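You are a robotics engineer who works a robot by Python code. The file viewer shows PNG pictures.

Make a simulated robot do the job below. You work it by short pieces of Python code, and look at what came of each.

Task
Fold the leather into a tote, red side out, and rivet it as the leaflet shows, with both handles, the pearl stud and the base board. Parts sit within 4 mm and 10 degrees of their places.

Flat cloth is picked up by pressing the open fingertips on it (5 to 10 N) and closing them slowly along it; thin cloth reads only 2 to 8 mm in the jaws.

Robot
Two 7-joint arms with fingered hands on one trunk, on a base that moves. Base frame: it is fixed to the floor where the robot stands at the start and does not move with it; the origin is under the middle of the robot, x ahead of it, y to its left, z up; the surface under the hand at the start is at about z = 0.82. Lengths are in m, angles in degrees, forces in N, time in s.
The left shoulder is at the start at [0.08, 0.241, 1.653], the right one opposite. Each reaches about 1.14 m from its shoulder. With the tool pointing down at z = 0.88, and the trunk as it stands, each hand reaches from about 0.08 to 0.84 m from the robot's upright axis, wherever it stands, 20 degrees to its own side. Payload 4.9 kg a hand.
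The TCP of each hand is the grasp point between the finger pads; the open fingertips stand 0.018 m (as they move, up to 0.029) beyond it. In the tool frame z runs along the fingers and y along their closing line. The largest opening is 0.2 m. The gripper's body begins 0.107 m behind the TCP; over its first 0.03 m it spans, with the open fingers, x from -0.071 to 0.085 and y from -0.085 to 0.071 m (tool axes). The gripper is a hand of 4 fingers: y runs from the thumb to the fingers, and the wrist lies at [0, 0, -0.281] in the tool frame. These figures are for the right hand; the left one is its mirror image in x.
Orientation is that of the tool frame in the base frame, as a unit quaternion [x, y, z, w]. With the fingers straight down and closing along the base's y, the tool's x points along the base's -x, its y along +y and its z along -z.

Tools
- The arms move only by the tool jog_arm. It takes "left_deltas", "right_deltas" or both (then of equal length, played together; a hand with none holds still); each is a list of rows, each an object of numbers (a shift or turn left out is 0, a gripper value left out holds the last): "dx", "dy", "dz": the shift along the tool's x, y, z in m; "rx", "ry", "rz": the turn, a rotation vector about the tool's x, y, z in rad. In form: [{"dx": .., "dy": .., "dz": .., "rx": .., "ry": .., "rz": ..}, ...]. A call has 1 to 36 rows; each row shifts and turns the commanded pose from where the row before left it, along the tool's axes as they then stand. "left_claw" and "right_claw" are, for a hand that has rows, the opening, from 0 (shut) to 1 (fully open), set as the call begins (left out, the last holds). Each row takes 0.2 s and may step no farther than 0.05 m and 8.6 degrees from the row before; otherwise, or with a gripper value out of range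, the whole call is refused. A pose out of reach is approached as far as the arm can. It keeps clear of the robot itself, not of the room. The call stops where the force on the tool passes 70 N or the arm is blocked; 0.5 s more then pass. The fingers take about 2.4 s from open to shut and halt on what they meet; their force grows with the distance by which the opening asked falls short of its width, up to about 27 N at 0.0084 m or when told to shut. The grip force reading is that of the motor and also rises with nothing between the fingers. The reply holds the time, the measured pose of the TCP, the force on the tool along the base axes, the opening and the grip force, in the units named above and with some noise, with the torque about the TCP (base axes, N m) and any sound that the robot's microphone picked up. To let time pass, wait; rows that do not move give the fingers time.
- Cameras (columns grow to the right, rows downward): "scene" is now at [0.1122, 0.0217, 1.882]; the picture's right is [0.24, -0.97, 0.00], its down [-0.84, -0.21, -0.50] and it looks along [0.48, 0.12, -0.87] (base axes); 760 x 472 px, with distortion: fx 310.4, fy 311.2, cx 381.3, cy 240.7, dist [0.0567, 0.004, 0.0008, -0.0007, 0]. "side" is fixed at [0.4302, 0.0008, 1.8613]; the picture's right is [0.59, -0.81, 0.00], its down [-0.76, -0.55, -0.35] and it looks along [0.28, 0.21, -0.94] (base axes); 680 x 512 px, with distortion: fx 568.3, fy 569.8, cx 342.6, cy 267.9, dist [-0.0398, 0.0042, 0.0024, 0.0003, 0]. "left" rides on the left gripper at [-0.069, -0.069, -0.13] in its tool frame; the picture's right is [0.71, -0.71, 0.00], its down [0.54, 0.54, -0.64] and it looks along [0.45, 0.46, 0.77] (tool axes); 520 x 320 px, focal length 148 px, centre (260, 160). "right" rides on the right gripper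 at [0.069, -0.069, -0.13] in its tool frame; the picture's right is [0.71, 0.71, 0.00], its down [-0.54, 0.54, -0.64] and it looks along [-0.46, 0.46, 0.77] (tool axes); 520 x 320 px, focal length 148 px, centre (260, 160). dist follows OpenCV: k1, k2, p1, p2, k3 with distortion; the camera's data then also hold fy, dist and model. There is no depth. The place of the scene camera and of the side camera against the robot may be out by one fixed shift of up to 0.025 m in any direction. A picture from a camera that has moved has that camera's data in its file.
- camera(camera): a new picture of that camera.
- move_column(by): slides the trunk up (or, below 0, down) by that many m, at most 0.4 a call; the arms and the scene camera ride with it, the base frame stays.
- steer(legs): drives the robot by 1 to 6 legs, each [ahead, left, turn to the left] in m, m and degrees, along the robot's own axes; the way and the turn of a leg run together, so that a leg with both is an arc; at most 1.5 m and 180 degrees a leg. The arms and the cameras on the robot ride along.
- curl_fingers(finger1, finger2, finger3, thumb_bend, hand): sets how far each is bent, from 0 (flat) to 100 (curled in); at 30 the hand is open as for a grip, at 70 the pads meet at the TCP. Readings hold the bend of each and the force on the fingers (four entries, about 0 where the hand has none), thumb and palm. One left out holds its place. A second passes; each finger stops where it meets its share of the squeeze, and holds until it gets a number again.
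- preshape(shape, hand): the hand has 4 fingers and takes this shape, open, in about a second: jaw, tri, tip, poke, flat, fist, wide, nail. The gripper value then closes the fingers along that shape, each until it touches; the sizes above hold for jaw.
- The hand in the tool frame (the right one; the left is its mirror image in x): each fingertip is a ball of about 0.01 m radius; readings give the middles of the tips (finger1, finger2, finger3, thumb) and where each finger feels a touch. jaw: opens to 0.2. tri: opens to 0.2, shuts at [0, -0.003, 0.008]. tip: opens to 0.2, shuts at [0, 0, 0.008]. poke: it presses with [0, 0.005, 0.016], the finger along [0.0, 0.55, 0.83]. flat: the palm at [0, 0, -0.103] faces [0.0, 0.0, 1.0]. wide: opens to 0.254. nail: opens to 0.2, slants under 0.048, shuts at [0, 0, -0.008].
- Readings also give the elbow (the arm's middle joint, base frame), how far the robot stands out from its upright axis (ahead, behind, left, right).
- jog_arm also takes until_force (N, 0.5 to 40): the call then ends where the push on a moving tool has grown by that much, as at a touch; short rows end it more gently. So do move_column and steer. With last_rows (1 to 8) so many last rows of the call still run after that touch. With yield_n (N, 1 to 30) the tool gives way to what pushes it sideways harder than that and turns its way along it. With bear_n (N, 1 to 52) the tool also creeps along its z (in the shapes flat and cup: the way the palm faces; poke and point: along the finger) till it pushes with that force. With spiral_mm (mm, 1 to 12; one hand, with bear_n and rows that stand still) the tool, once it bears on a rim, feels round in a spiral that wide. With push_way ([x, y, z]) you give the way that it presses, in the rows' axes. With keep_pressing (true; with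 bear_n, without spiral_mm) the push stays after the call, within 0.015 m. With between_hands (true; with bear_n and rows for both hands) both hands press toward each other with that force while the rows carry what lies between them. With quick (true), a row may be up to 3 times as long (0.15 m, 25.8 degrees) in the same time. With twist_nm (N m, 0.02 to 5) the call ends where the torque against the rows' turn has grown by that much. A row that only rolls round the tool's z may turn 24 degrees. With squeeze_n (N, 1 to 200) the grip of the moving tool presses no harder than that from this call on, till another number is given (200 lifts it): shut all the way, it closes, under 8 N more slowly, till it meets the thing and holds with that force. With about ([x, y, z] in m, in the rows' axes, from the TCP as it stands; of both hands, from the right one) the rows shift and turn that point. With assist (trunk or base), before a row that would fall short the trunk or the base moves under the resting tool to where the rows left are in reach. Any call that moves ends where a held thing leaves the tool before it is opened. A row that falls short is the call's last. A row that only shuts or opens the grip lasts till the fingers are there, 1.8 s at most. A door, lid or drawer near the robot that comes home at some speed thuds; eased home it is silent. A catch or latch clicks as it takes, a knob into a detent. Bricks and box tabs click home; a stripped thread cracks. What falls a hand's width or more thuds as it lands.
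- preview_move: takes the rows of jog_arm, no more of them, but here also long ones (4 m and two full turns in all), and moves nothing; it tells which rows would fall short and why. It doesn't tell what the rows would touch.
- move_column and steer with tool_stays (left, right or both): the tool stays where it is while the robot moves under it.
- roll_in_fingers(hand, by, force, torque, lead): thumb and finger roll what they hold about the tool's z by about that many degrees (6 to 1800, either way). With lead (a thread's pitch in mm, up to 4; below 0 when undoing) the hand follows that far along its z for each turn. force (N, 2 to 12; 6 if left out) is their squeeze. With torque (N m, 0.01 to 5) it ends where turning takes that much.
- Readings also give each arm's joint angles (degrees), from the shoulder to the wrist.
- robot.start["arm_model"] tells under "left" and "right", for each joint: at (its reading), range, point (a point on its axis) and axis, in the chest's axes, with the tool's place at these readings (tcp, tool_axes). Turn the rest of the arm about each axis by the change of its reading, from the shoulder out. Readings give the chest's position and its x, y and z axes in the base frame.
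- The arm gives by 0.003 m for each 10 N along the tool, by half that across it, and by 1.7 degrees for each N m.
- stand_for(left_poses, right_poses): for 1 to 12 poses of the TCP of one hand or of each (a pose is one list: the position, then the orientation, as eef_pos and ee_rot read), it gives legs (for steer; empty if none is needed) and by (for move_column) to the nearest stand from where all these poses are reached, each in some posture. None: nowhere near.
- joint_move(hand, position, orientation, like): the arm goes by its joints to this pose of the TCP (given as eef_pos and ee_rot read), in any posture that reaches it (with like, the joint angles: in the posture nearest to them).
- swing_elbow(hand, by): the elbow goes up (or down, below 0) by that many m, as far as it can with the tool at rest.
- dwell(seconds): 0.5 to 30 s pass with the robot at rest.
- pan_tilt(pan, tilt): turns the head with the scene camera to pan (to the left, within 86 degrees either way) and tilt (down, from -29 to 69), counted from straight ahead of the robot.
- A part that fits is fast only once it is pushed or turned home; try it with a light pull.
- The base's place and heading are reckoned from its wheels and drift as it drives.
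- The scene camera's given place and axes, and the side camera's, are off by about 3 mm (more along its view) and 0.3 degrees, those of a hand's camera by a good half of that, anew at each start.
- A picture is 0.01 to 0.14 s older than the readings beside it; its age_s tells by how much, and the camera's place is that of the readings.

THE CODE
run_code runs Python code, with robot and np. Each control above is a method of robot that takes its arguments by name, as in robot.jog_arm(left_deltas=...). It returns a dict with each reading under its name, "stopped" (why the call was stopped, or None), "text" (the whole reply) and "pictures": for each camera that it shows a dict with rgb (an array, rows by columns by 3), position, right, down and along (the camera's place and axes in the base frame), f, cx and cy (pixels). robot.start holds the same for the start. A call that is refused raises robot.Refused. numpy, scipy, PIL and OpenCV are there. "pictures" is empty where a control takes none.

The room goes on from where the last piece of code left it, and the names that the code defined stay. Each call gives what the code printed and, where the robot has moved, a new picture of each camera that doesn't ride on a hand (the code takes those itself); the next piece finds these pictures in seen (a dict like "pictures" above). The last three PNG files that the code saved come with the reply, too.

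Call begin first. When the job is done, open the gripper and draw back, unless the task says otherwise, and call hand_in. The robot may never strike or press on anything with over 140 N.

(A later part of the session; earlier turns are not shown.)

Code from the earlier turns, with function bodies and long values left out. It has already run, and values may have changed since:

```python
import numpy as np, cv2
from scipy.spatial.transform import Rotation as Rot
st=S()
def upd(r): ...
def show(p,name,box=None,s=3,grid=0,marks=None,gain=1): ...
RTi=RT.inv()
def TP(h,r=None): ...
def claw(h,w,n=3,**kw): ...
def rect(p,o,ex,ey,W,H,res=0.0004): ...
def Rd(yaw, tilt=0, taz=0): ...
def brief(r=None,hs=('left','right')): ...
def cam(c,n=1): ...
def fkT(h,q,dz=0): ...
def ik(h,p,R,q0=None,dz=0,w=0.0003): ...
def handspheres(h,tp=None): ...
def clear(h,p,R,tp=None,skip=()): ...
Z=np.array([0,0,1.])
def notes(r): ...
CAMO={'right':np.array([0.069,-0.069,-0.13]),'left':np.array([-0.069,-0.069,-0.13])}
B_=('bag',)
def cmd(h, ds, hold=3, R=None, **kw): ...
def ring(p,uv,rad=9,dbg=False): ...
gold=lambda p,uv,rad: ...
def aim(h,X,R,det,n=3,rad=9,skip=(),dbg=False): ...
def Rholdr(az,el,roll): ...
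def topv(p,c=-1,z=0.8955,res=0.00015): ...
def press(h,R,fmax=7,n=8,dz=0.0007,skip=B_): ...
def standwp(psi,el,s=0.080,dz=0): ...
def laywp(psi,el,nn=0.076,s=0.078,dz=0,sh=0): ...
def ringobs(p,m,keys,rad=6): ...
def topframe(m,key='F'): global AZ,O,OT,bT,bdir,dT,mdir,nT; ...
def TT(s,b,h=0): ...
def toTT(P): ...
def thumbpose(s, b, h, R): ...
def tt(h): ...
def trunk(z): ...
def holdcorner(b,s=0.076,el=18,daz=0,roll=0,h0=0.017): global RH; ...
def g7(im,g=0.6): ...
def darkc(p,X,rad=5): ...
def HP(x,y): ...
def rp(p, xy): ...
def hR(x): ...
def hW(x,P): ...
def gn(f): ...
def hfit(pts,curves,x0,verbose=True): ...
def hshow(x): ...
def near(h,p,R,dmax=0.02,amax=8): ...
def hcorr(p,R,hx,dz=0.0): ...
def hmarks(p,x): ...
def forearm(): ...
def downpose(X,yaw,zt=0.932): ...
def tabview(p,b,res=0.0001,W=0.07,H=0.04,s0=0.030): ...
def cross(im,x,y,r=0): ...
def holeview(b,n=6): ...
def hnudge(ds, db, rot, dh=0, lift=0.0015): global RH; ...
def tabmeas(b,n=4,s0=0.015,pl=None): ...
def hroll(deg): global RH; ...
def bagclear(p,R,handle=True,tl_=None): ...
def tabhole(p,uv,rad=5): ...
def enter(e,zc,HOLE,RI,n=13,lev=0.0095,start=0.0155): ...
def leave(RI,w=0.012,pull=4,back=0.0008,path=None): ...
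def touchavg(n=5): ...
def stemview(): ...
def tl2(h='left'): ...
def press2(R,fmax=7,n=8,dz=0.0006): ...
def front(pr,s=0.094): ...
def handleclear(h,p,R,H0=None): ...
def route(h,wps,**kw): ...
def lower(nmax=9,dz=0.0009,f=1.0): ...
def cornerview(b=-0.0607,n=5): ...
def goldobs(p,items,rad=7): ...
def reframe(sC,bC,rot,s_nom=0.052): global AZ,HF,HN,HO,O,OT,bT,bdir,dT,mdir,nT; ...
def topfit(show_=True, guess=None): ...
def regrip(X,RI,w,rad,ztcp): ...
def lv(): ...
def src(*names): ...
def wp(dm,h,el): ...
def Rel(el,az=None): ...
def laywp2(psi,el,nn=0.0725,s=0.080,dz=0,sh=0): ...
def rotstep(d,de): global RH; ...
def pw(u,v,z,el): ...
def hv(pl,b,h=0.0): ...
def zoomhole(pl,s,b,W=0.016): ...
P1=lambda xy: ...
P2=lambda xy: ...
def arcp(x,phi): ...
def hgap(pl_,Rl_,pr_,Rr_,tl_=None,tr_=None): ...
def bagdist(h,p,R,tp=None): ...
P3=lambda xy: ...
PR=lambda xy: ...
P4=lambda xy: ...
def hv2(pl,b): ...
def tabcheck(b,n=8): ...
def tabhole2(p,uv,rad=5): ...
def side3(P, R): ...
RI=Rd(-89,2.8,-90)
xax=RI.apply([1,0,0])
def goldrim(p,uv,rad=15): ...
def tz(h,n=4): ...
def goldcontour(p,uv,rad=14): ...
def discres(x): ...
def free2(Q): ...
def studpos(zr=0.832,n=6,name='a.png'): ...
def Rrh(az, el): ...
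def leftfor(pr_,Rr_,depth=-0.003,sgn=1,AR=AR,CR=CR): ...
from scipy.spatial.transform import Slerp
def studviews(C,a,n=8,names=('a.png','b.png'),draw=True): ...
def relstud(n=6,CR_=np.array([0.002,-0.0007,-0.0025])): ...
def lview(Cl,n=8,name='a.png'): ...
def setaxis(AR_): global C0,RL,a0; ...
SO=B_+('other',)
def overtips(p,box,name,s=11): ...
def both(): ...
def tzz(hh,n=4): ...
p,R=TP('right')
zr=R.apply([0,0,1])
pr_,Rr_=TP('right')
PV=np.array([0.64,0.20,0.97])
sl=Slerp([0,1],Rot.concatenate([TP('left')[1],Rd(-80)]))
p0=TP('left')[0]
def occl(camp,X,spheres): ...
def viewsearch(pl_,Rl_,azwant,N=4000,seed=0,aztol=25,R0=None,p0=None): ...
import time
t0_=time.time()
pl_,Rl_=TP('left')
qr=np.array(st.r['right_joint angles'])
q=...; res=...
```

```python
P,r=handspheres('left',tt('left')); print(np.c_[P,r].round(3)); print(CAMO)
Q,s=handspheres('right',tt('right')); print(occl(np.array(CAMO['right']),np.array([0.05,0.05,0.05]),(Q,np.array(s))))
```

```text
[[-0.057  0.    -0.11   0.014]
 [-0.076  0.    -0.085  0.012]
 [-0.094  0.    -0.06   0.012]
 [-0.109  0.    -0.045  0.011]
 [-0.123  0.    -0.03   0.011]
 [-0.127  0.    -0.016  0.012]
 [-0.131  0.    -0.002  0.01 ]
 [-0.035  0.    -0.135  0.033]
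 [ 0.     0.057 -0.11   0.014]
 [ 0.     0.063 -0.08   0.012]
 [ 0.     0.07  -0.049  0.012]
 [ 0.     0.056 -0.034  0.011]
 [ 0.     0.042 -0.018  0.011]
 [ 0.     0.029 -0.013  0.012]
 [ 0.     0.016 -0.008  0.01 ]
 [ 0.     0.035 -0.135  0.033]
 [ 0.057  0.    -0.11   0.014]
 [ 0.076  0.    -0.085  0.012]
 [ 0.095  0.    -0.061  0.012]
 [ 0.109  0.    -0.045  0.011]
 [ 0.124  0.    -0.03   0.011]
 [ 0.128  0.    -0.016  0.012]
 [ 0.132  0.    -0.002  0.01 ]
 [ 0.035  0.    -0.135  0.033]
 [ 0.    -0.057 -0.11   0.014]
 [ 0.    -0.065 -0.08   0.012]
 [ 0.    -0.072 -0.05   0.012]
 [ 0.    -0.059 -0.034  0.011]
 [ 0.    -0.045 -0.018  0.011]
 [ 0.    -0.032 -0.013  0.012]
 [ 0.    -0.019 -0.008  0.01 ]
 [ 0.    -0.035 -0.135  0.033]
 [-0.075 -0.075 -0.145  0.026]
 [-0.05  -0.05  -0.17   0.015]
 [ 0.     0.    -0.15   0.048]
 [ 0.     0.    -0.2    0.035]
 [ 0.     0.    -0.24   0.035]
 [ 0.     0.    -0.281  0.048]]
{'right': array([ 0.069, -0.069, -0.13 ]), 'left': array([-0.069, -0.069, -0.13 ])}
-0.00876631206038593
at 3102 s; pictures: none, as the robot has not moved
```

```python
def occl(camp,X,spheres):
    P,r=spheres; k=np.linalg.norm(P-camp,axis=1)>0.055; P=P[k]; r=r[k]
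    d=X-camp; L=np.linalg.norm(d); d=d/L; t=np.clip((P-camp)@d,0,L-0.002); dist=np.linalg.norm(camp+t[:,None]*d-P,axis=1)-r
    return dist.min()
RES={}
for azw,tol in ((-90,20),(-130,20),(-50,20)):
    res=viewsearch(pl_,Rl_,azw,N=12000,aztol=tol); print(azw,len(res)); RES[azw]=res
    for o in res[:6]:
        q,e1,e2=ik('right',o[1],o[2],q0=qr); print('  ',round(o[0],3),o[1].round(3),o[2].apply([0,0,1]).round(2),o[2].apply([0,1,0]).round(2),round(o[3]),round(o[4]),round(o[5],3),np.round(o[6]),q.round(0),round(e1,4))
```

```text
-90 524
   0.102 [0.58  0.11  1.146] [0.13 0.81 0.57] [-0.34 -0.5   0.79] -84 63 0.037 [-213. -102.] [ 101.   34. -133.   99.  162.  -68. -141.] 0.0
   0.103 [0.593 0.133 1.152] [0.17 0.9  0.39] [-0.2  -0.36  0.91] -96 63 0.025 [-202.  -85.] [  94.   42. -131.  108.  162.  -52. -134.] 0.0
   0.108 [0.584 0.145 1.136] [0.26 0.92 0.3 ] [-0.46 -0.16  0.87] -88 64 0.033 [-157. -111.] [  97.   44. -136.  113.  162.  -42. -154.] 0.0
   0.11 [0.582 0.086 1.14 ] [0.22 0.72 0.65] [-0.37 -0.56  0.74] -81 64 0.047 [-203. -123.] [ 105.   30. -132.   95.  162.  -74. -141.] 0.0075
   0.11 [0.613 0.105 1.147] [0.2  0.79 0.58] [-0.04 -0.59  0.81] -93 62 0.028 [-195.  -68.] [ 102.   31. -131.   98.  162.  -66. -121.] 0.0
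   0.112 [0.639 0.084 1.139] [0.49 0.72 0.49] [-0.09 -0.52  0.85] -97 63 0.046 [-164. -133.] [ 105.   35. -131.  103.  162.  -52. -122.] 0.0138
-130 330
   0.104 [0.686 0.146 1.132] [0.41 0.91 0.1 ] [ 0.32 -0.24  0.92] -125 63 0.035 [-160.  -94.] [  89.   43. -125.  114.  146.  -26.  -88.] 0.0
   0.106 [0.696 0.181 1.132] [ 0.49  0.86 -0.12] [ 0.45 -0.13  0.88] -139 84 0.03 [-196.  -58.] [  84.   45. -123.  123.   77.  -14.  -13.] 0.0
   0.108 [0.693 0.162 1.125] [ 0.5   0.84 -0.22] [0.32 0.06 0.95] -134 72 0.033 [-136. -117.] [  88.   44. -122.  125.   65.  -22.  -15.] 0.0
   0.11 [0.697 0.175 1.127] [0.42 0.9  0.12] [ 0.58 -0.37  0.73] -136 78 0.025 [-188.   -1.] [  86.   40. -124.  111.  147.  -24.  -71.] 0.0
   0.111 [0.68  0.193 1.122] [ 0.26  0.86 -0.44] [0.27 0.37 0.89] -144 71 0.032 [-126. -119.] [  72.   48. -109.  125.   70.  -40.  -18.] 0.0
   0.112 [0.709 0.151 1.14 ] [ 0.46  0.89 -0.03] [ 0.55 -0.26  0.79] -145 71 0.038 [-204.  -80.] [  83.   48. -121.  118.  129.  -14.  -53.] 0.0
-50 126
   0.133 [0.481 0.119 1.069] [-0.05  0.92  0.39] [-0.86 -0.23  0.45] -60 62 0.052 [-206. -121.] [ 105.   36. -135.  100.  141.  -76. -170.] 0.0109
   0.134 [0.56  0.094 1.103] [0.05 0.74 0.67] [-0.5  -0.56  0.66] -60 65 0.032 [-145.  -80.] [ 101.   28. -132.   87.  162.  -84. -153.] 0.0
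   0.14 [0.604 0.095 1.1  ] [0.36 0.73 0.58] [-0.43 -0.42  0.8 ] -64 66 0.036 [-84. -94.] [ 105.   30. -133.   92.  162.  -68. -148.] 0.0106
   0.14 [0.566 0.108 1.103] [0.24 0.82 0.53] [-0.6  -0.3   0.74] -64 64 0.038 [-111.  -98.] [ 105.   35. -138.   98.  162.  -66. -163.] 0.0033
   0.144 [0.469 0.167 1.051] [0.05 0.99 0.12] [-0.78 -0.04  0.62] -66 71 0.033 [-209.  -46.] [ 102.   46. -145.  112.  140.  -49. -170.] 0.0019
   0.145 [0.551 0.107 1.101] [0.29 0.74 0.6 ] [-0.61 -0.34  0.72] -65 73 0.036 [-127.  -95.] [ 105.   33. -138.   94.  162.  -71. -165.] 0.0112
at 3102 s; pictures: none, as the robot has not moved
```

```python
res=viewsearch(pl_,Rl_,-100,N=15000,aztol=14,seed=1)
good=[]
for o in res[:150]:
    if o[4]<70 or o[5]<0.03 or abs(o[6][0])>190: continue
    q,e1,e2=ik('right',o[1],o[2],q0=qr)
    if e1<0.0005 and q[4]<152 and q[0]<98 and abs(q[5])>18 and q[2]>-140: good.append(o); print('  ',round(o[0],3),o[1].round(3),o[2].apply([0,0,1]).round(2),o[2].apply([0,1,0]).round(2),round(o[3]),round(o[4]),round(o[5],3),np.round(o[6]),q.round(0),round(e1,4))
    if len(good)>5: break
```

```text
0.12 [0.572 0.183 1.139] [ 0.26  0.97 -0.  ] [-0.19  0.06  0.98] -105 75 0.033 [-179.  -60.] [  90.   52. -134.  126.  137.  -20. -114.] 0.0
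   0.133 [0.573 0.158 1.162] [0.25 0.96 0.1 ] [ 0.01 -0.11  0.99] -111 73 0.041 [-188.  -51.] [  94.   51. -134.  124.  147.  -28. -110.] 0.0
   0.141 [0.549 0.16  1.149] [0.26 0.97 0.  ] [-0.19  0.05  0.98] -106 72 0.05 [-170.  -71.] [  94.   55. -137.  129.  140.  -22. -118.] 0.0
at 3102 s; pictures: none, as the robot has not moved
```

```python
def pathgap(h,wps,n=8):
    p0,R0=TP(h); g='right' if h=='left' else 'left'; pg,Rg=TP(g); out=[]
    for p1,R1 in wps:
        sl=Slerp([0,1],Rot.concatenate([R0,R1])); w=9; cm={}
        for f in np.linspace(0,1,n+1)[1:]:
            p=p0+(np.array(p1)-p0)*f; R=sl(f)
            gp=hgap(p,R,pg,Rg,tt('left'),tt('right'))[0] if h=='left' else hgap(pg,Rg,p,R,tt('left'),tt('right'))[0]; w=min(w,gp)
            for k,v in clear(h,p,R,tt(h)).items():
                if k!='other' and v<0.05: cm[k]=round(min(cm.get(k,9),v),3)
        out.append((w,cm)); p0,R0=np.array(p1,float),R1
    return out
o=good[0]; pr0,Rr0=TP('right')
W=[(np.array([0.60,0.05,1.14]),o[2]),(o[1],o[2])]
print(pathgap('right',W))
route('right',W,step=0.025,ang=6,mingap=-0.1)
def stemrect(n=10,res=0.00006,name=None,g=0.7):
    pr=cam('right',n); p,R=TP('left'); d=p-pr['position']; zt=R.apply([0,0,1]); ex=np.cross(zt,d); ex/=np.linalg.norm(ex); ex*=-1
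    im=g7(rect(pr,p-ex*0.024-zt*0.018,ex,zt,0.048,0.042,res),g).copy(); cv2.line(im,(400,0),(400,60),(0,255,0),1); cv2.line(im,(400,620),(400,700),(0,255,0),1); cv2.line(im,(0,300),(60,300),(0,255,0),1); cv2.line(im,(740,300),(800,300),(0,255,0),1)
    print('ex in tool',R.inv().apply(ex).round(2),'view',R.inv().apply(d/np.linalg.norm(d)).round(2),np.linalg.norm(d).round(3)); return im,pr
im,pr=stemrect(); show(im,'a.png',s=1)
ps=cam('side',8); p,R=TP('left'); d=p-ps['position']; zt=R.apply([0,0,1]); ex=-np.cross(zt,d); ex/=np.linalg.norm(ex); print(R.inv().apply(ex).round(2))
im2=g7(rect(ps,p-ex*0.024-zt*0.018,ex,zt,0.048,0.042,0.00006),0.6).copy(); cv2.line(im2,(400,0),(400,60),(0,255,0),1); cv2.line(im2,(400,620),(400,700),(0,255,0),1); show(im2,'b.png',s=1)
print(tzz('left',3))
```

```text
[(0.0811, {}), (0.0331, {})]
route gap 0.033
ex in tool [ 0.97 -0.26  0.  ] view [ 0.25  0.92 -0.31] 0.173
[ 0.31 -0.95  0.  ]
[ 0.0003  0.0099  0.0003 -0.0007 -0.0121 -0.0012]
at 3106 s; pictures: scene, side, a.png.png, b.png.png
```

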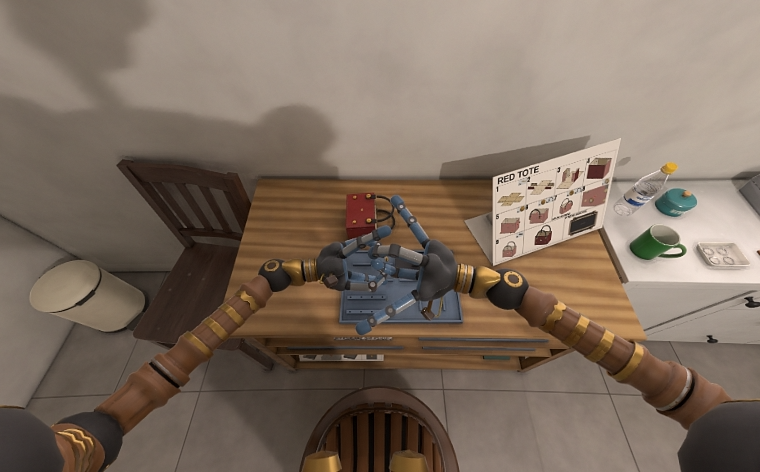

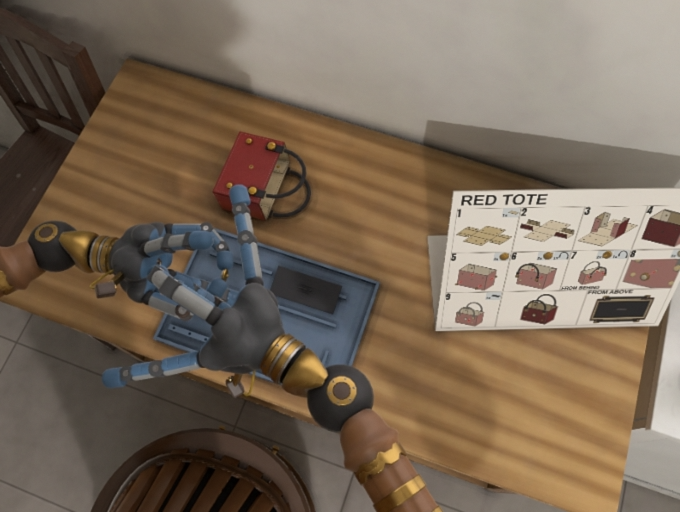

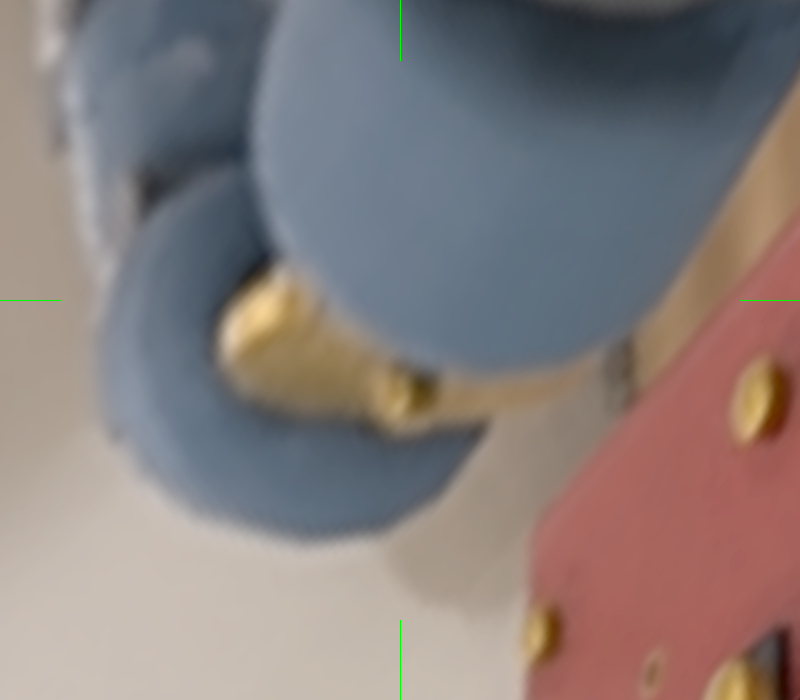

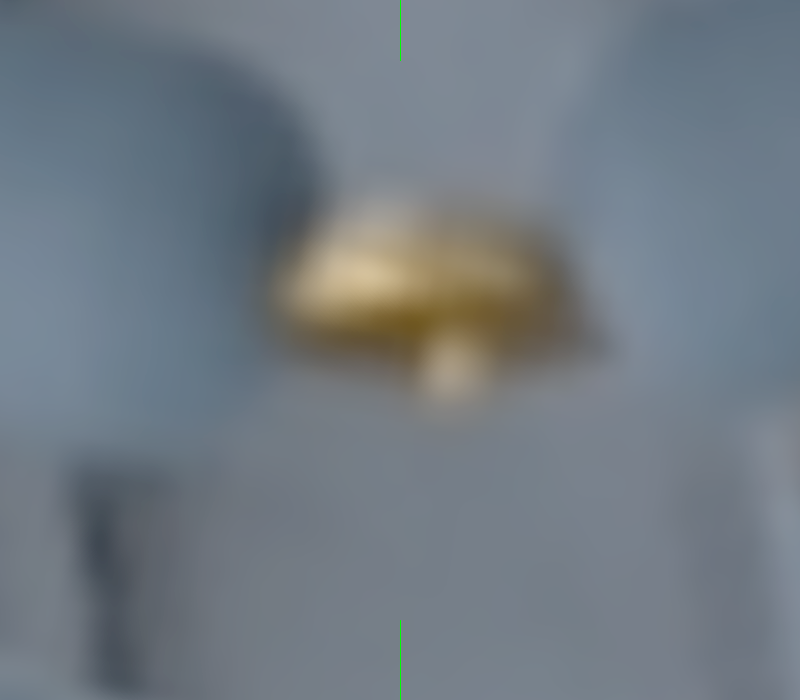

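```python
pl=lview(np.array([0.0012,-0.0016,0.0]),n=10,name='a.png')
W=[(np.array([0.60,0.05,1.15]),o[2]),(np.array([0.62,-0.03,1.15]),Rrh(5,35))]
print(pathgap('right',W))
route('right',W,step=0.03,ang=7,mingap=-0.1); print(forearm())
PV=np.array([0.66,0.21,0.97]); RV=Rd(-50)
sl=Slerp([0,1],Rot.concatenate([TP('left')[1],RV])); p0=TP('left')[0]; q=np.array(st.r['left_joint angles'])
WL=[(p0+(PV-p0)*f**2+Z*0.01*np.sin(np.pi*f),sl(f)) for f in np.linspace(0,1,5)[1:]]
print(pathgap('left',WL))
for p,R in WL: q,e1,_=ik('left',p,R,q0=q); print(q.round(0),round(e1,4))
X=TT(0.052,0,0)
for yaw in (-35,-50,-60): print(yaw,ik('left',X+Z*0.01,Rd(yaw,2.1,-90),q0=q)[0].round(0))
```

```text
[(0.0408, {}), (0.104, {})]
route gap 0.041
(array([ 0.337, -0.501,  1.468]), array([ 0.637, -0.26 ,  1.31 ]), 0.331)
[(0.1182, {'tray': 0.037, 'trayin': 0.025}), (0.1163, {'trayin': 0.042}), (0.1184, {}), (0.1039, {})]
[  90.   37. -123.  116.   81.  -42.   39.] 0.0
[  82.   32. -113.  124.   51.  -67.   72.] 0.0
[ 60.  34. -99. 122.  41. -90.  91.] 0.0
[  40.   40.  -90.  111.   42. -106.  103.] 0.0
-35 [ 21.  55. -81.  67.  56. -83. 100.]
-50 [ 21.  55. -81.  67.  56. -83.  85.]
-60 [ 21.  55. -81.  67.  56. -83.  75.]
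at 3109 s; pictures: scene, side, a.png.png
```

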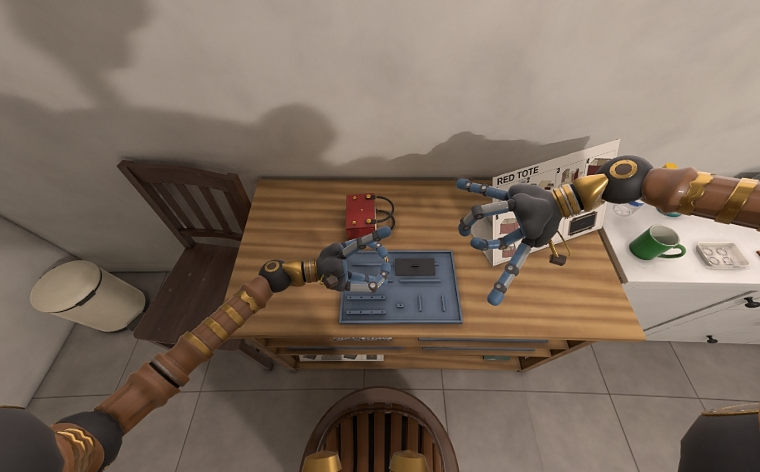

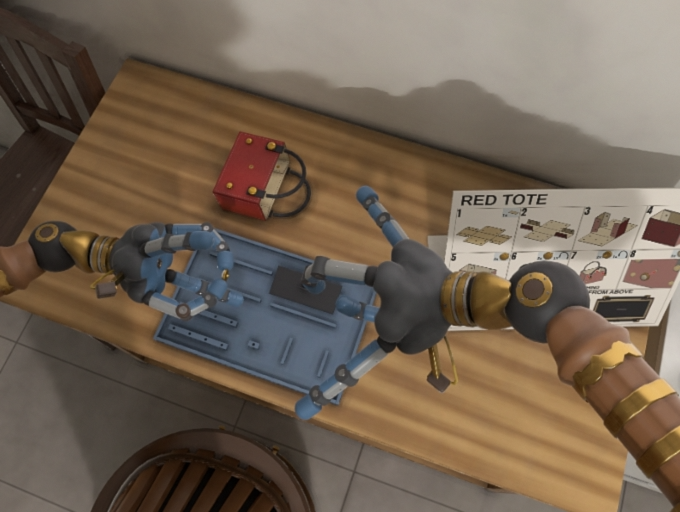

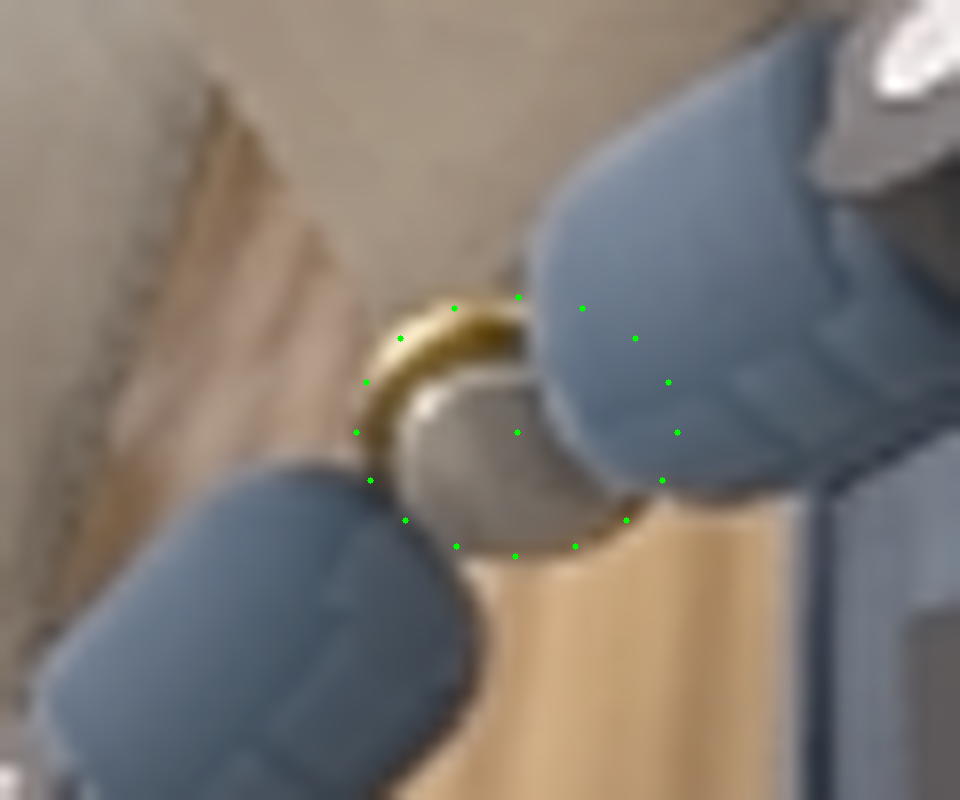

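```python
route('left',WL[:2],step=0.012,ang=3,mingap=-0.1); print(tzz('left',2),st.r['left_finger forces'])
route('left',WL[2:],step=0.012,ang=3,mingap=-0.1); print(tzz('left',3),st.r['left_finger forces'],st.r['left_gripper_width'])
brief(hs='left')
pl=cam('left',6); show(pl,'a.png',None,2)
X=TT(0.052,0,0); RI=Rd(-40,2.1,-90); xax=RI.apply([1,0,0])
W=[(X+xax*0.026+Z*0.05,RI),(X+xax*0.026+Z*0.02,RI)]; print(X,pathgap('left',W))
```

```text
route gap 0.116
[ 0.002   0.009   0.0014 -0.0013 -0.012   0.0002] [0.1, 5.3, 0.0, 0.0, 4.6, 0.0]
route gap 0.104
  >>left hand out of reach, approached as far as the arm can: row 4 (row 4: joint 3, 5 at its end (1 is at the shoulder); short by 0.004 m and 5.0 degrees)
Traceback (most recent call last):
  File "code415", line 2, in <module>
    route('left',WL[2:],step=0.012,ang=3,mingap=-0.1); print(tzz('left',3),st.r['left_finger forces'],st.r['left_gripper_width'])
    ~~~~~^^^^^^^^^^^^^^^^^^^^^^^^^^^^^^^^^^^^^^^^^^^^
  File "code263", line 6, in route
    if d>0.005 or r.get('stopped'): raise Exception('route ended %.4f short; %s'%(d,r.get('stopped')))
                                    ^^^^^^^^^^^^^^^^^^^^^^^^^^^^^^^^^^^^^^^^^^^^^^^^^^^^^^^^^^^^^^^^^^
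Exception: route ended 0.0556 short; None
at 3115 s; pictures: scene, side
```

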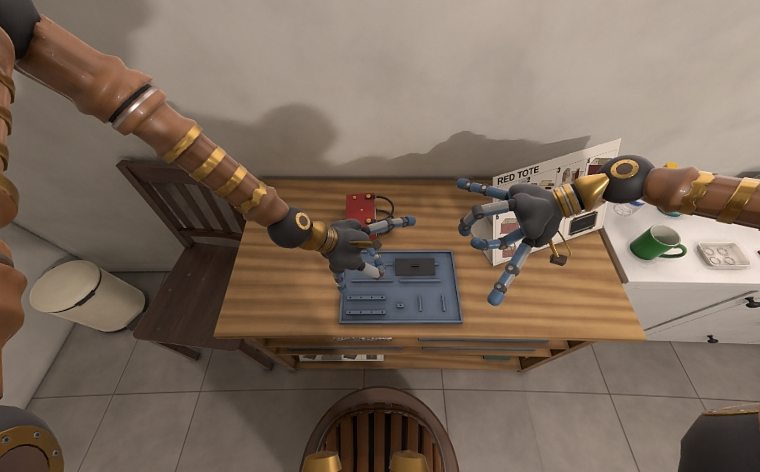

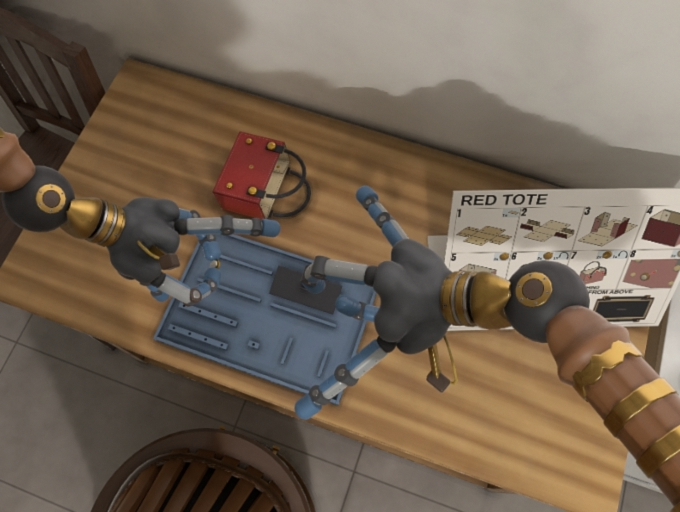

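```python
brief(hs='left'); print(st.r['left_touch'], RTi.apply(np.array(st.r['left_elbow'])))
pl=lview(np.array([0.0012,-0.0016,0.0]),n=4,name='a.png')
```

```text
t=3115.4 stopped=None
 left p=[0.6444 0.1729 1.0084] z=[ 0.193 -0.593 -0.782] y=[ 0.882  0.453 -0.126] F=[ 0.8 -0.2 -0.4] w=0.0144 gf=2.4 ff=[0.0, 4.9, 0.0, 0.0, 4.7, 0.0] J=[  25  102 -147  125  163   22   28]
[None, [0.0016, 0.008, -0.0003], None, [-0.0011, -0.0127, -0.001]] [0.6188 0.5788 1.5685]
at 3115 s; pictures: a.png.png
```

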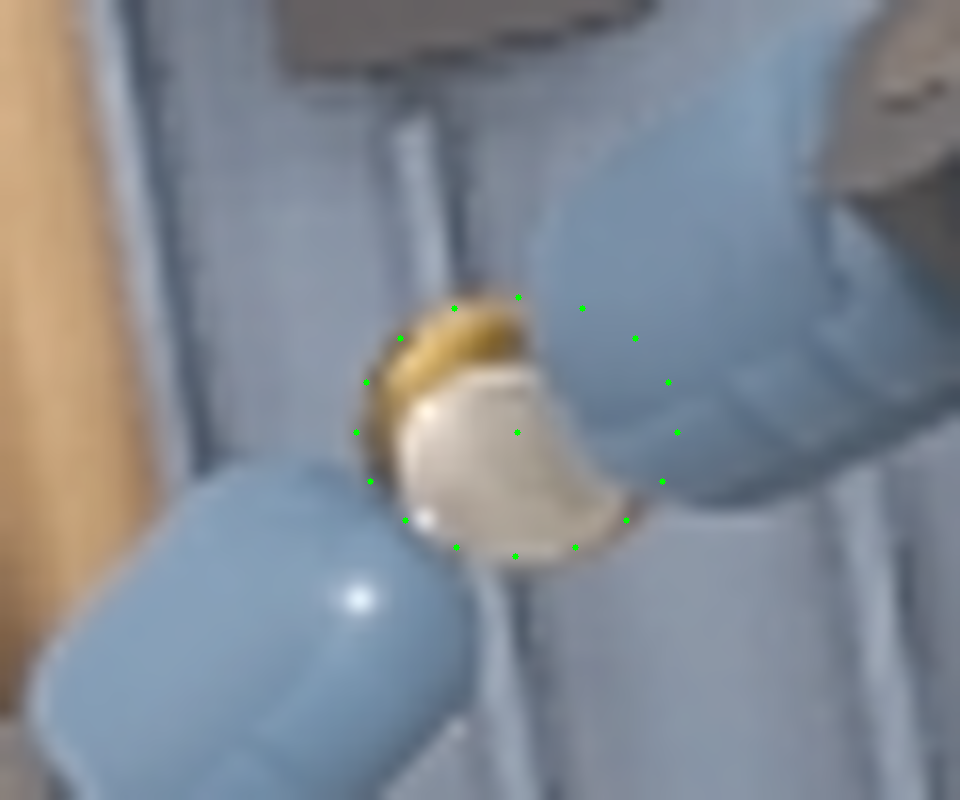

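```python
for by in (-0.1,-0.12):
    r=upd(robot.swing_elbow(hand='left',by=by)); notes(r); brief(hs='left'); print(st.r['left_touch'], RTi.apply(np.array(st.r['left_elbow'])))
```

```text
>>left hand out of reach, approached as far as the arm can: row 1
t=3115.9 stopped=None
 left p=[0.6443 0.1724 1.0085] z=[ 0.192 -0.592 -0.783] y=[ 0.883  0.452 -0.124] F=[-0.1 -0.3 -0.4] w=0.0144 gf=3.0 ff=[0.1, 5.0, 0.1, 0.1, 4.7, 0.0] J=[  25  102 -147  125  163   22   28]
[None, [0.0016, 0.0087, -0.0003], None, [-0.0004, -0.012, -0.0013]] [0.6211 0.5759 1.5675]
  >>left hand out of reach, approached as far as the arm can: row 1
t=3116.5 stopped=None
 left p=[0.6444 0.1725 1.0085] z=[ 0.192 -0.592 -0.783] y=[ 0.883  0.452 -0.124] F=[-0.5  0.1 -0.5] w=0.0145 gf=2.3 ff=[0.1, 4.9, 0.0, 0.0, 4.7, 0.0] J=[  25  102 -147  125  163   22   28]
[None, [0.0005, 0.0087, -0.0001], None, [-0.0009, -0.0116, -0.0013]] [0.6211 0.5759 1.5675]
at 3117 s; pictures: scene, side
```

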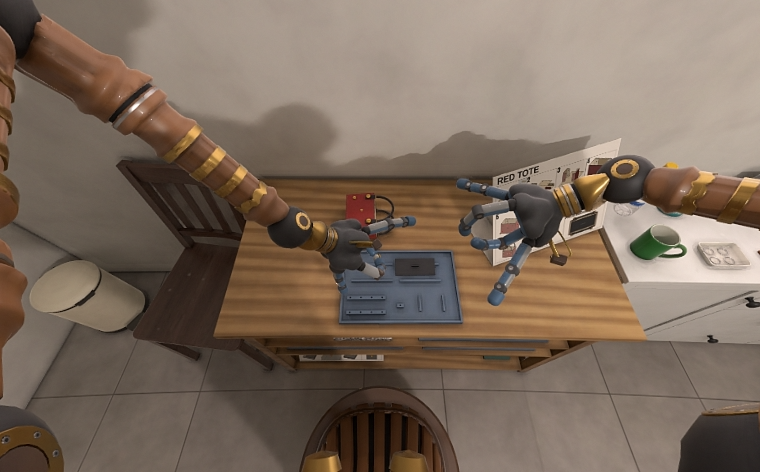

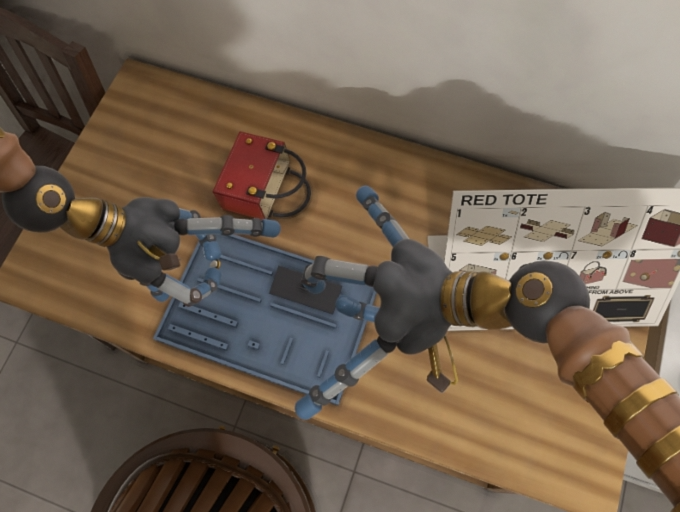

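```python
q=np.array(st.r['left_joint angles'],float)
for j6 in (22,10,0,-10,-20):
    qq=q.copy(); qq[5]=j6; a,A,_=fkT('left',qq,0); print(j6,a.round(3),A.apply([0,0,1]).round(2),{k:round(v,3) for k,v in clear('left',a,A,tt('left')).items() if v<0.08})
for PT,RT_ in ((np.array([0.66,0.26,1.05]),Rd(-50)),(np.array([0.66,0.26,1.05]),Rd(-50,25,-90))):
  for seed in ([60,55,-110,115,50,-85,90],[40,70,-110,110,50,-80,90]):
    qt=ik('left',PT,RT_,q0=np.array(seed,float))[0]; print(qt.round(0))
    for f in np.linspace(0,1,6):
        a,A,_=fkT('left',q+(qt-q)*f,0); print('   ',a.round(3),A.apply([0,0,1]).round(2),{k:round(v,3) for k,v in clear('left',a,A,tt('left')).items() if v<0.06})
```

```text
22 [0.645 0.172 1.009] [ 0.2  -0.59 -0.78] {'trayin': 0.071}
10 [0.587 0.17  1.003] [-0.01 -0.59 -0.8 ] {'trayin': 0.077}
0 [0.538 0.174 1.006] [-0.18 -0.58 -0.79] {}
-10 [0.491 0.183 1.015] [-0.35 -0.55 -0.76] {}
-20 [0.447 0.197 1.031] [-0.51 -0.5  -0.7 ] {}
[  44.   60.  -96.  120.   61. -100.  114.]
    [0.644 0.172 1.009] [ 0.2  -0.59 -0.78] {}
    [0.525 0.086 1.047] [-0.21 -0.73 -0.65] {'other': 0.042}
    [0.458 0.08  1.069] [-0.47 -0.63 -0.62] {'other': 0.026}
    [0.471 0.112 1.057] [-0.48 -0.44 -0.75] {'other': 0.052}
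    [0.555 0.167 1.039] [-0.27 -0.25 -0.93] {}
    [0.66 0.26 1.05] [ 0. -0. -1.] {}
[  42.   72. -103.  120.   68.  -88.  120.]
    [0.644 0.172 1.009] [ 0.2  -0.59 -0.78] {}
    [0.546 0.1   1.043] [-0.16 -0.72 -0.68] {'other': 0.045}
    [0.485 0.096 1.062] [-0.41 -0.63 -0.66] {}
    [0.489 0.131 1.053] [-0.45 -0.44 -0.78] {}
    [0.557 0.184 1.038] [-0.28 -0.23 -0.93] {}
    [0.66 0.26 1.05] [ 0.  0. -1.] {}
[  62.   58. -100.  121.   70.  -76.   99.]
    [0.644 0.172 1.009] [ 0.2  -0.59 -0.78] {}
    [0.556 0.104 1.043] [-0.1  -0.76 -0.64] {'other': 0.046}
    [0.509 0.089 1.075] [-0.3  -0.77 -0.56] {'other': 0.038}
    [0.514 0.111 1.079] [-0.35 -0.7  -0.62] {'other': 0.046}
    [0.573 0.164 1.063] [-0.23 -0.6  -0.77] {}
    [0.66 0.26 1.05] [ 0.   -0.42 -0.91] {}
[  57.   74. -109.  121.   77.  -60.  105.]
    [0.644 0.172 1.009] [ 0.2  -0.59 -0.78] {}
    [0.582 0.121 1.04 ] [-0.04 -0.73 -0.68] {}
    [0.545 0.113 1.065] [-0.21 -0.75 -0.62] {'other': 0.04}
    [0.545 0.135 1.069] [-0.27 -0.69 -0.67] {'other': 0.055}
    [0.586 0.183 1.058] [-0.19 -0.59 -0.79] {}
    [0.66 0.26 1.05] [ 0.   -0.42 -0.91] {}
at 3117 s; pictures: none, as the robot has not moved
```

```python
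route('right',[(np.array([0.60,-0.10,1.17]),Rrh(5,40))],step=0.03,mingap=-0.1)
p,R=TP('left'); z0=R.apply([0,0,1]); z1=np.array([-0.17,-0.68,-0.71]); z1/=np.linalg.norm(z1)
ax=np.cross(z0,z1); R1=Rot.from_rotvec(ax/np.linalg.norm(ax)*np.arccos(z0@z1))*R
print(pathgap('left',[(p+Z*0.01,R1)]))
try: route('left',[(p+Z*0.01,R1)],step=0.01,ang=3,mingap=-0.1)
except Exception as e: print(e)
brief(hs='left'); print(st.r['left_touch'], RTi.apply(np.array(st.r['left_elbow'])))
```

```text
route gap 0.136
[(0.1837, {})]
route gap 0.184
t=3119.9 stopped=None
 left p=[0.646  0.1711 1.0198] z=[-0.17  -0.679 -0.714] y=[ 0.885  0.214 -0.414] F=[-0.4  0.5 -0.1] w=0.0150 gf=2.8 ff=[0.0, 4.4, 0.1, 0.0, 5.1, 0.1] J=[  36   94 -133  111  145  -19   39]
[None, [0.0013, 0.0094, 0.0002], None, [-0.0015, -0.012, -0.0003]] [0.5845 0.6534 1.5017]
at 3120 s; pictures: scene, side
```

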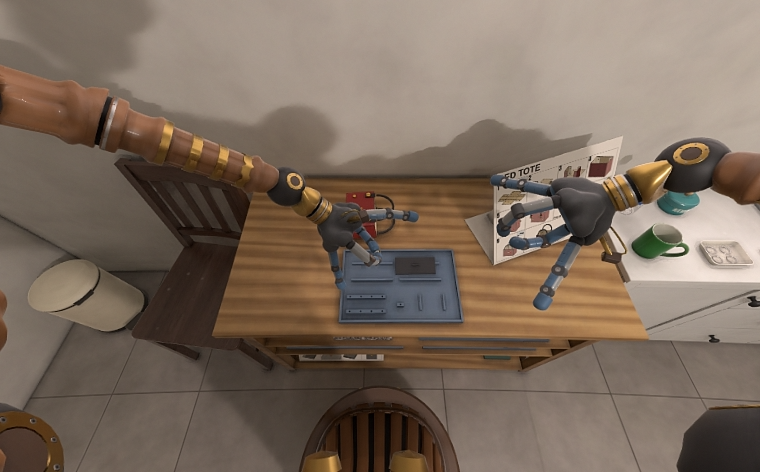

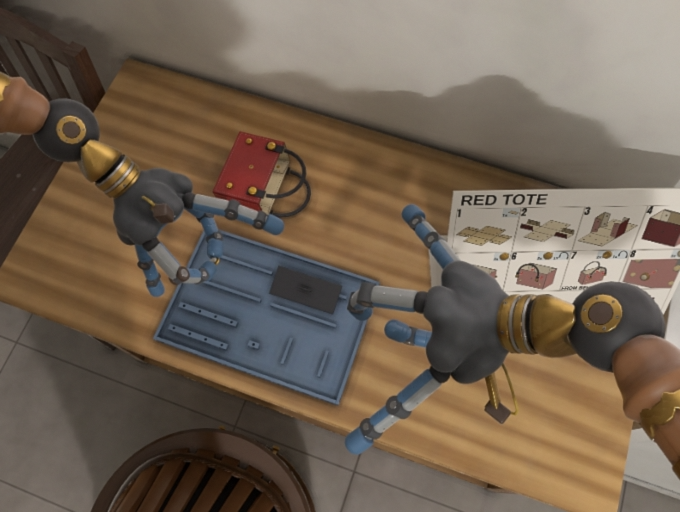

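```python
r=upd(robot.swing_elbow(hand='left',by=-0.15)); notes(r); brief(hs='left'); print(st.r['left_touch'], RTi.apply(np.array(st.r['left_elbow'])))
if st.r['left_joint angles'][5]<-30:
    PV=np.array([0.69,0.21,0.97]); RV=Rd(-40)
    print(pathgap('left',[(PV,RV)]))
    route('left',[(PV,RV)],step=0.01,ang=3,mingap=-0.1)
    brief(hs='left'); print(tzz('left',3))
    pl=cam('left',6); show(pl,'a.png',None,2)
    X=TT(0.052,0,0); RI=Rd(-40,2.1,-90); xax=RI.apply([1,0,0])
    W=[(X+xax*0.026+Z*0.05,RI),(X+xax*0.026+Z*0.02,RI)]; print(X,pathgap('left',W))
```

```text
t=3121.7 stopped=None
 left p=[0.6458 0.171  1.0194] z=[-0.17  -0.679 -0.714] y=[ 0.885  0.214 -0.414] F=[0.2 0.1 0.3] w=0.0149 gf=2.6 ff=[0.0, 1.8, 0.0, 0.0, 4.7, 0.1] J=[  51   73 -115  111  102  -43   69]
[None, [0.0036, 0.0081, 0.0007], None, [0.0006, -0.0126, 0.0004]] [0.501  0.7146 1.3477]
[(0.1807, {'bag': 0.05})]
route gap 0.181
t=3125.7 stopped=None
 left p=[0.6903 0.2115 0.9692] z=[-0.004  0.002 -1.   ] y=[ 0.644  0.765 -0.001] F=[ 0.3 -0.3 -0.1] w=0.0148 gf=3.4 ff=[0.0, 1.6, 0.0, 0.0, 4.2, 0.0] J=[  25   87 -121  108   76  -62  137]
[ 0.003   0.0089  0.0009 -0.     -0.0119 -0.0009]
[0.8818 0.226  0.9022] [(0.1833, {'bag': 0.033}), (0.2464, {'bag': 0.003})]
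at 3127 s; pictures: scene, side, a.png.png
```

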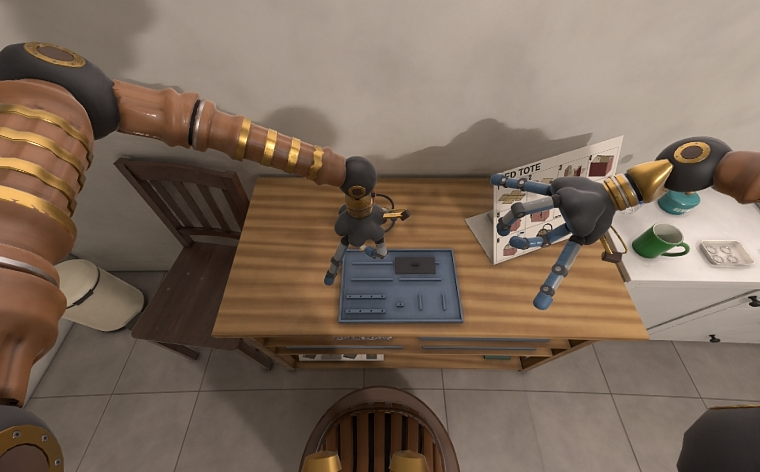

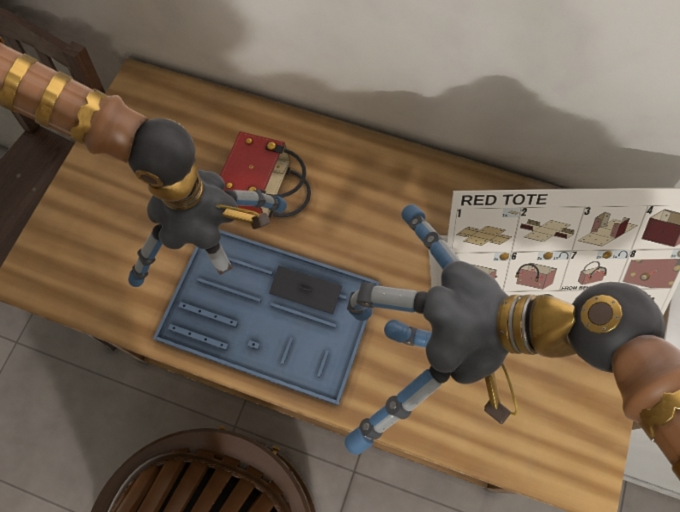

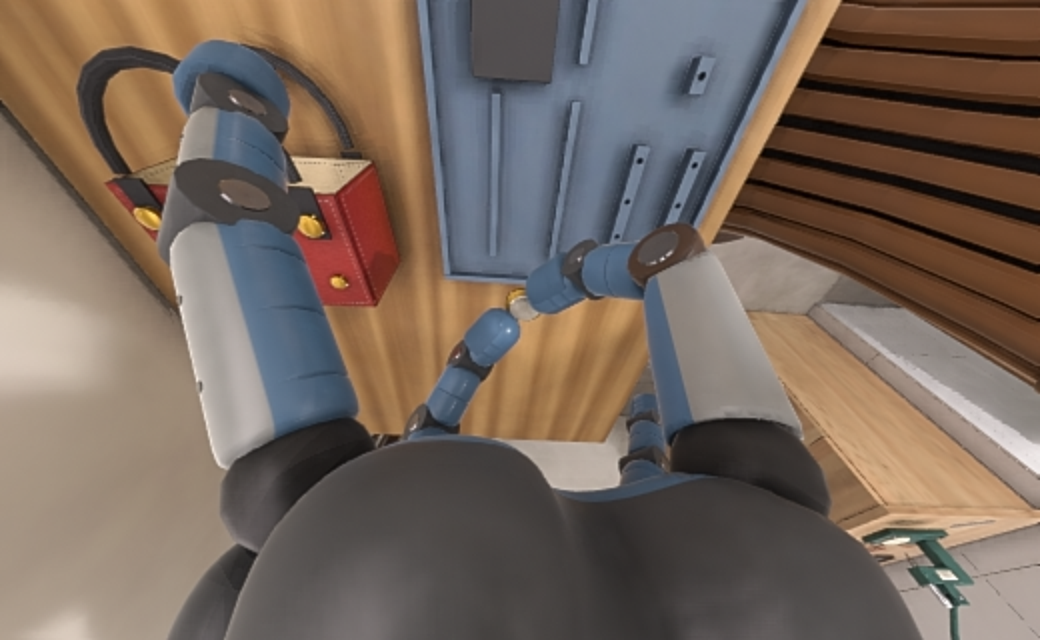

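```python
pl=lview(np.array([0.0012,-0.0016,0.0]),n=4,name='a.png'); print(tzz('left',3),st.r['left_finger forces'],st.r['left_gripper_width'],tt('left').round(4))
```

```text
[ 0.0026  0.0089  0.0013  0.0003 -0.012  -0.0011] [0.1, 1.6, 0.0, 0.0, 4.2, 0.1] 0.0148 [[-0.1308 -0.     -0.0024]
 [-0.0003  0.0161 -0.0084]
 [ 0.1325 -0.0004 -0.0019]
 [-0.0004 -0.0186 -0.0079]]
at 3128 s; pictures: scene, side, a.png.png
```

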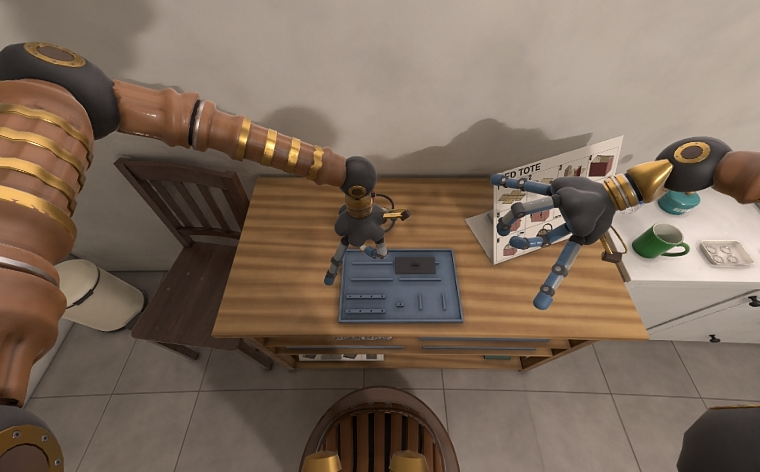

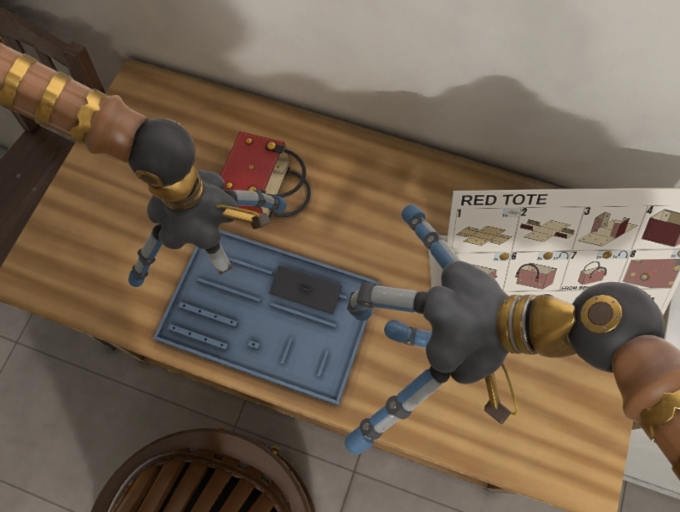

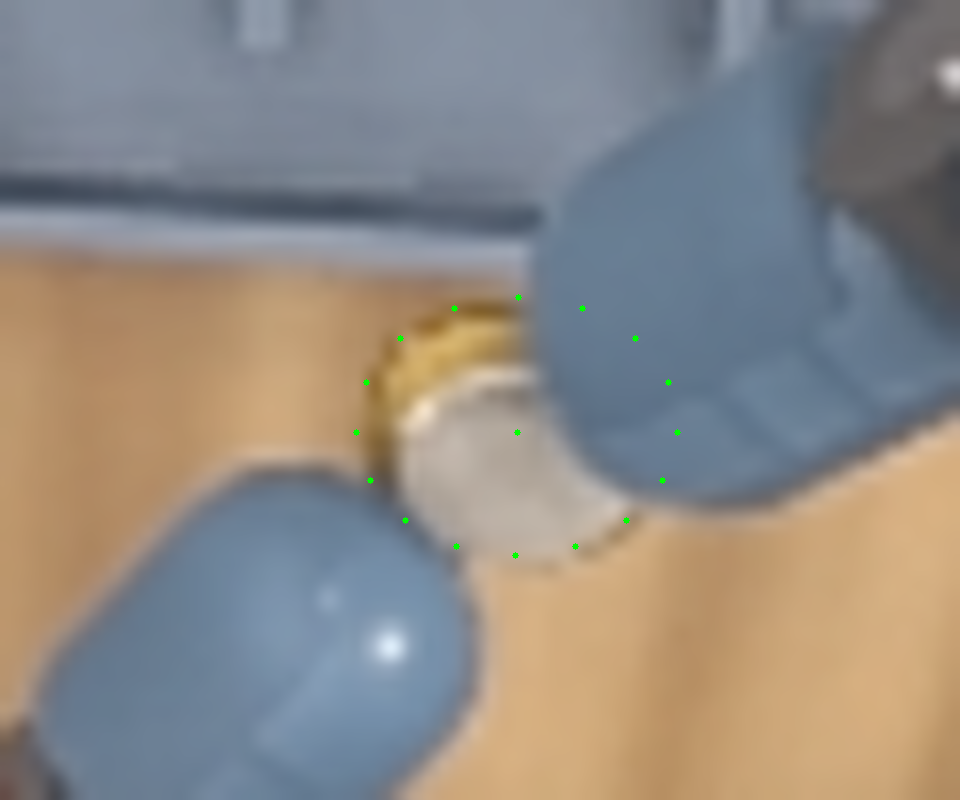

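```python
route('left',[(X+xax*0.026+Z*0.05,RI)],step=0.015,ang=3,mingap=-0.1); print(st.r['left_touch'],st.r['left_finger forces'])
route('left',[(X+xax*0.026+Z*0.02,RI)],step=0.01,ang=3,mingap=-0.1); print(st.r['left_touch'],st.r['left_finger forces'])
e,zc=aim('left',X,RI,ring,n=3,rad=9,skip=B_,dbg=True); print(e,zc,e+xax[:2]*0.026)
brief(hs='left'); print(tzz('left',2))
pl=lview(np.array([0.0012,-0.0016,0.0]),n=3,name='b.png')
```

```text
route gap 0.184
[None, [0.0037, 0.0094, 0.0007], None, [0.0, -0.0129, -0.0011]] [0.0, 1.6, 0.0, 0.0, 4.2, 0.0]
route gap 0.245
[None, [0.0029, 0.0087, 0.0011], None, [0.0003, -0.0119, -0.0012]] [0.0, 1.5, 0.1, 0.1, 4.2, 0.1]
aim [[18.7, -15.0], [17.8, -15.6], [18.3, -14.9]] [0.8814 0.2283 0.9022] 0.9214
[ 0.0183 -0.0152] 0.9213666666666667 [-0.0016  0.0015]
t=3135.1 stopped=None
 left p=[0.8631 0.2432 0.9207] z=[-0.005 -0.034 -0.999] y=[ 0.638  0.77  -0.029] F=[-0.3  0.8 -0.2] w=0.0148 gf=2.8 ff=[0.0, 1.6, 0.0, 0.0, 4.2, 0.0] J=[  21   80 -117   75   88  -59  107]
[ 0.0028  0.009   0.0015  0.0001 -0.0122 -0.0012]
at 3136 s; pictures: scene, side, a.png, b.png.png
```

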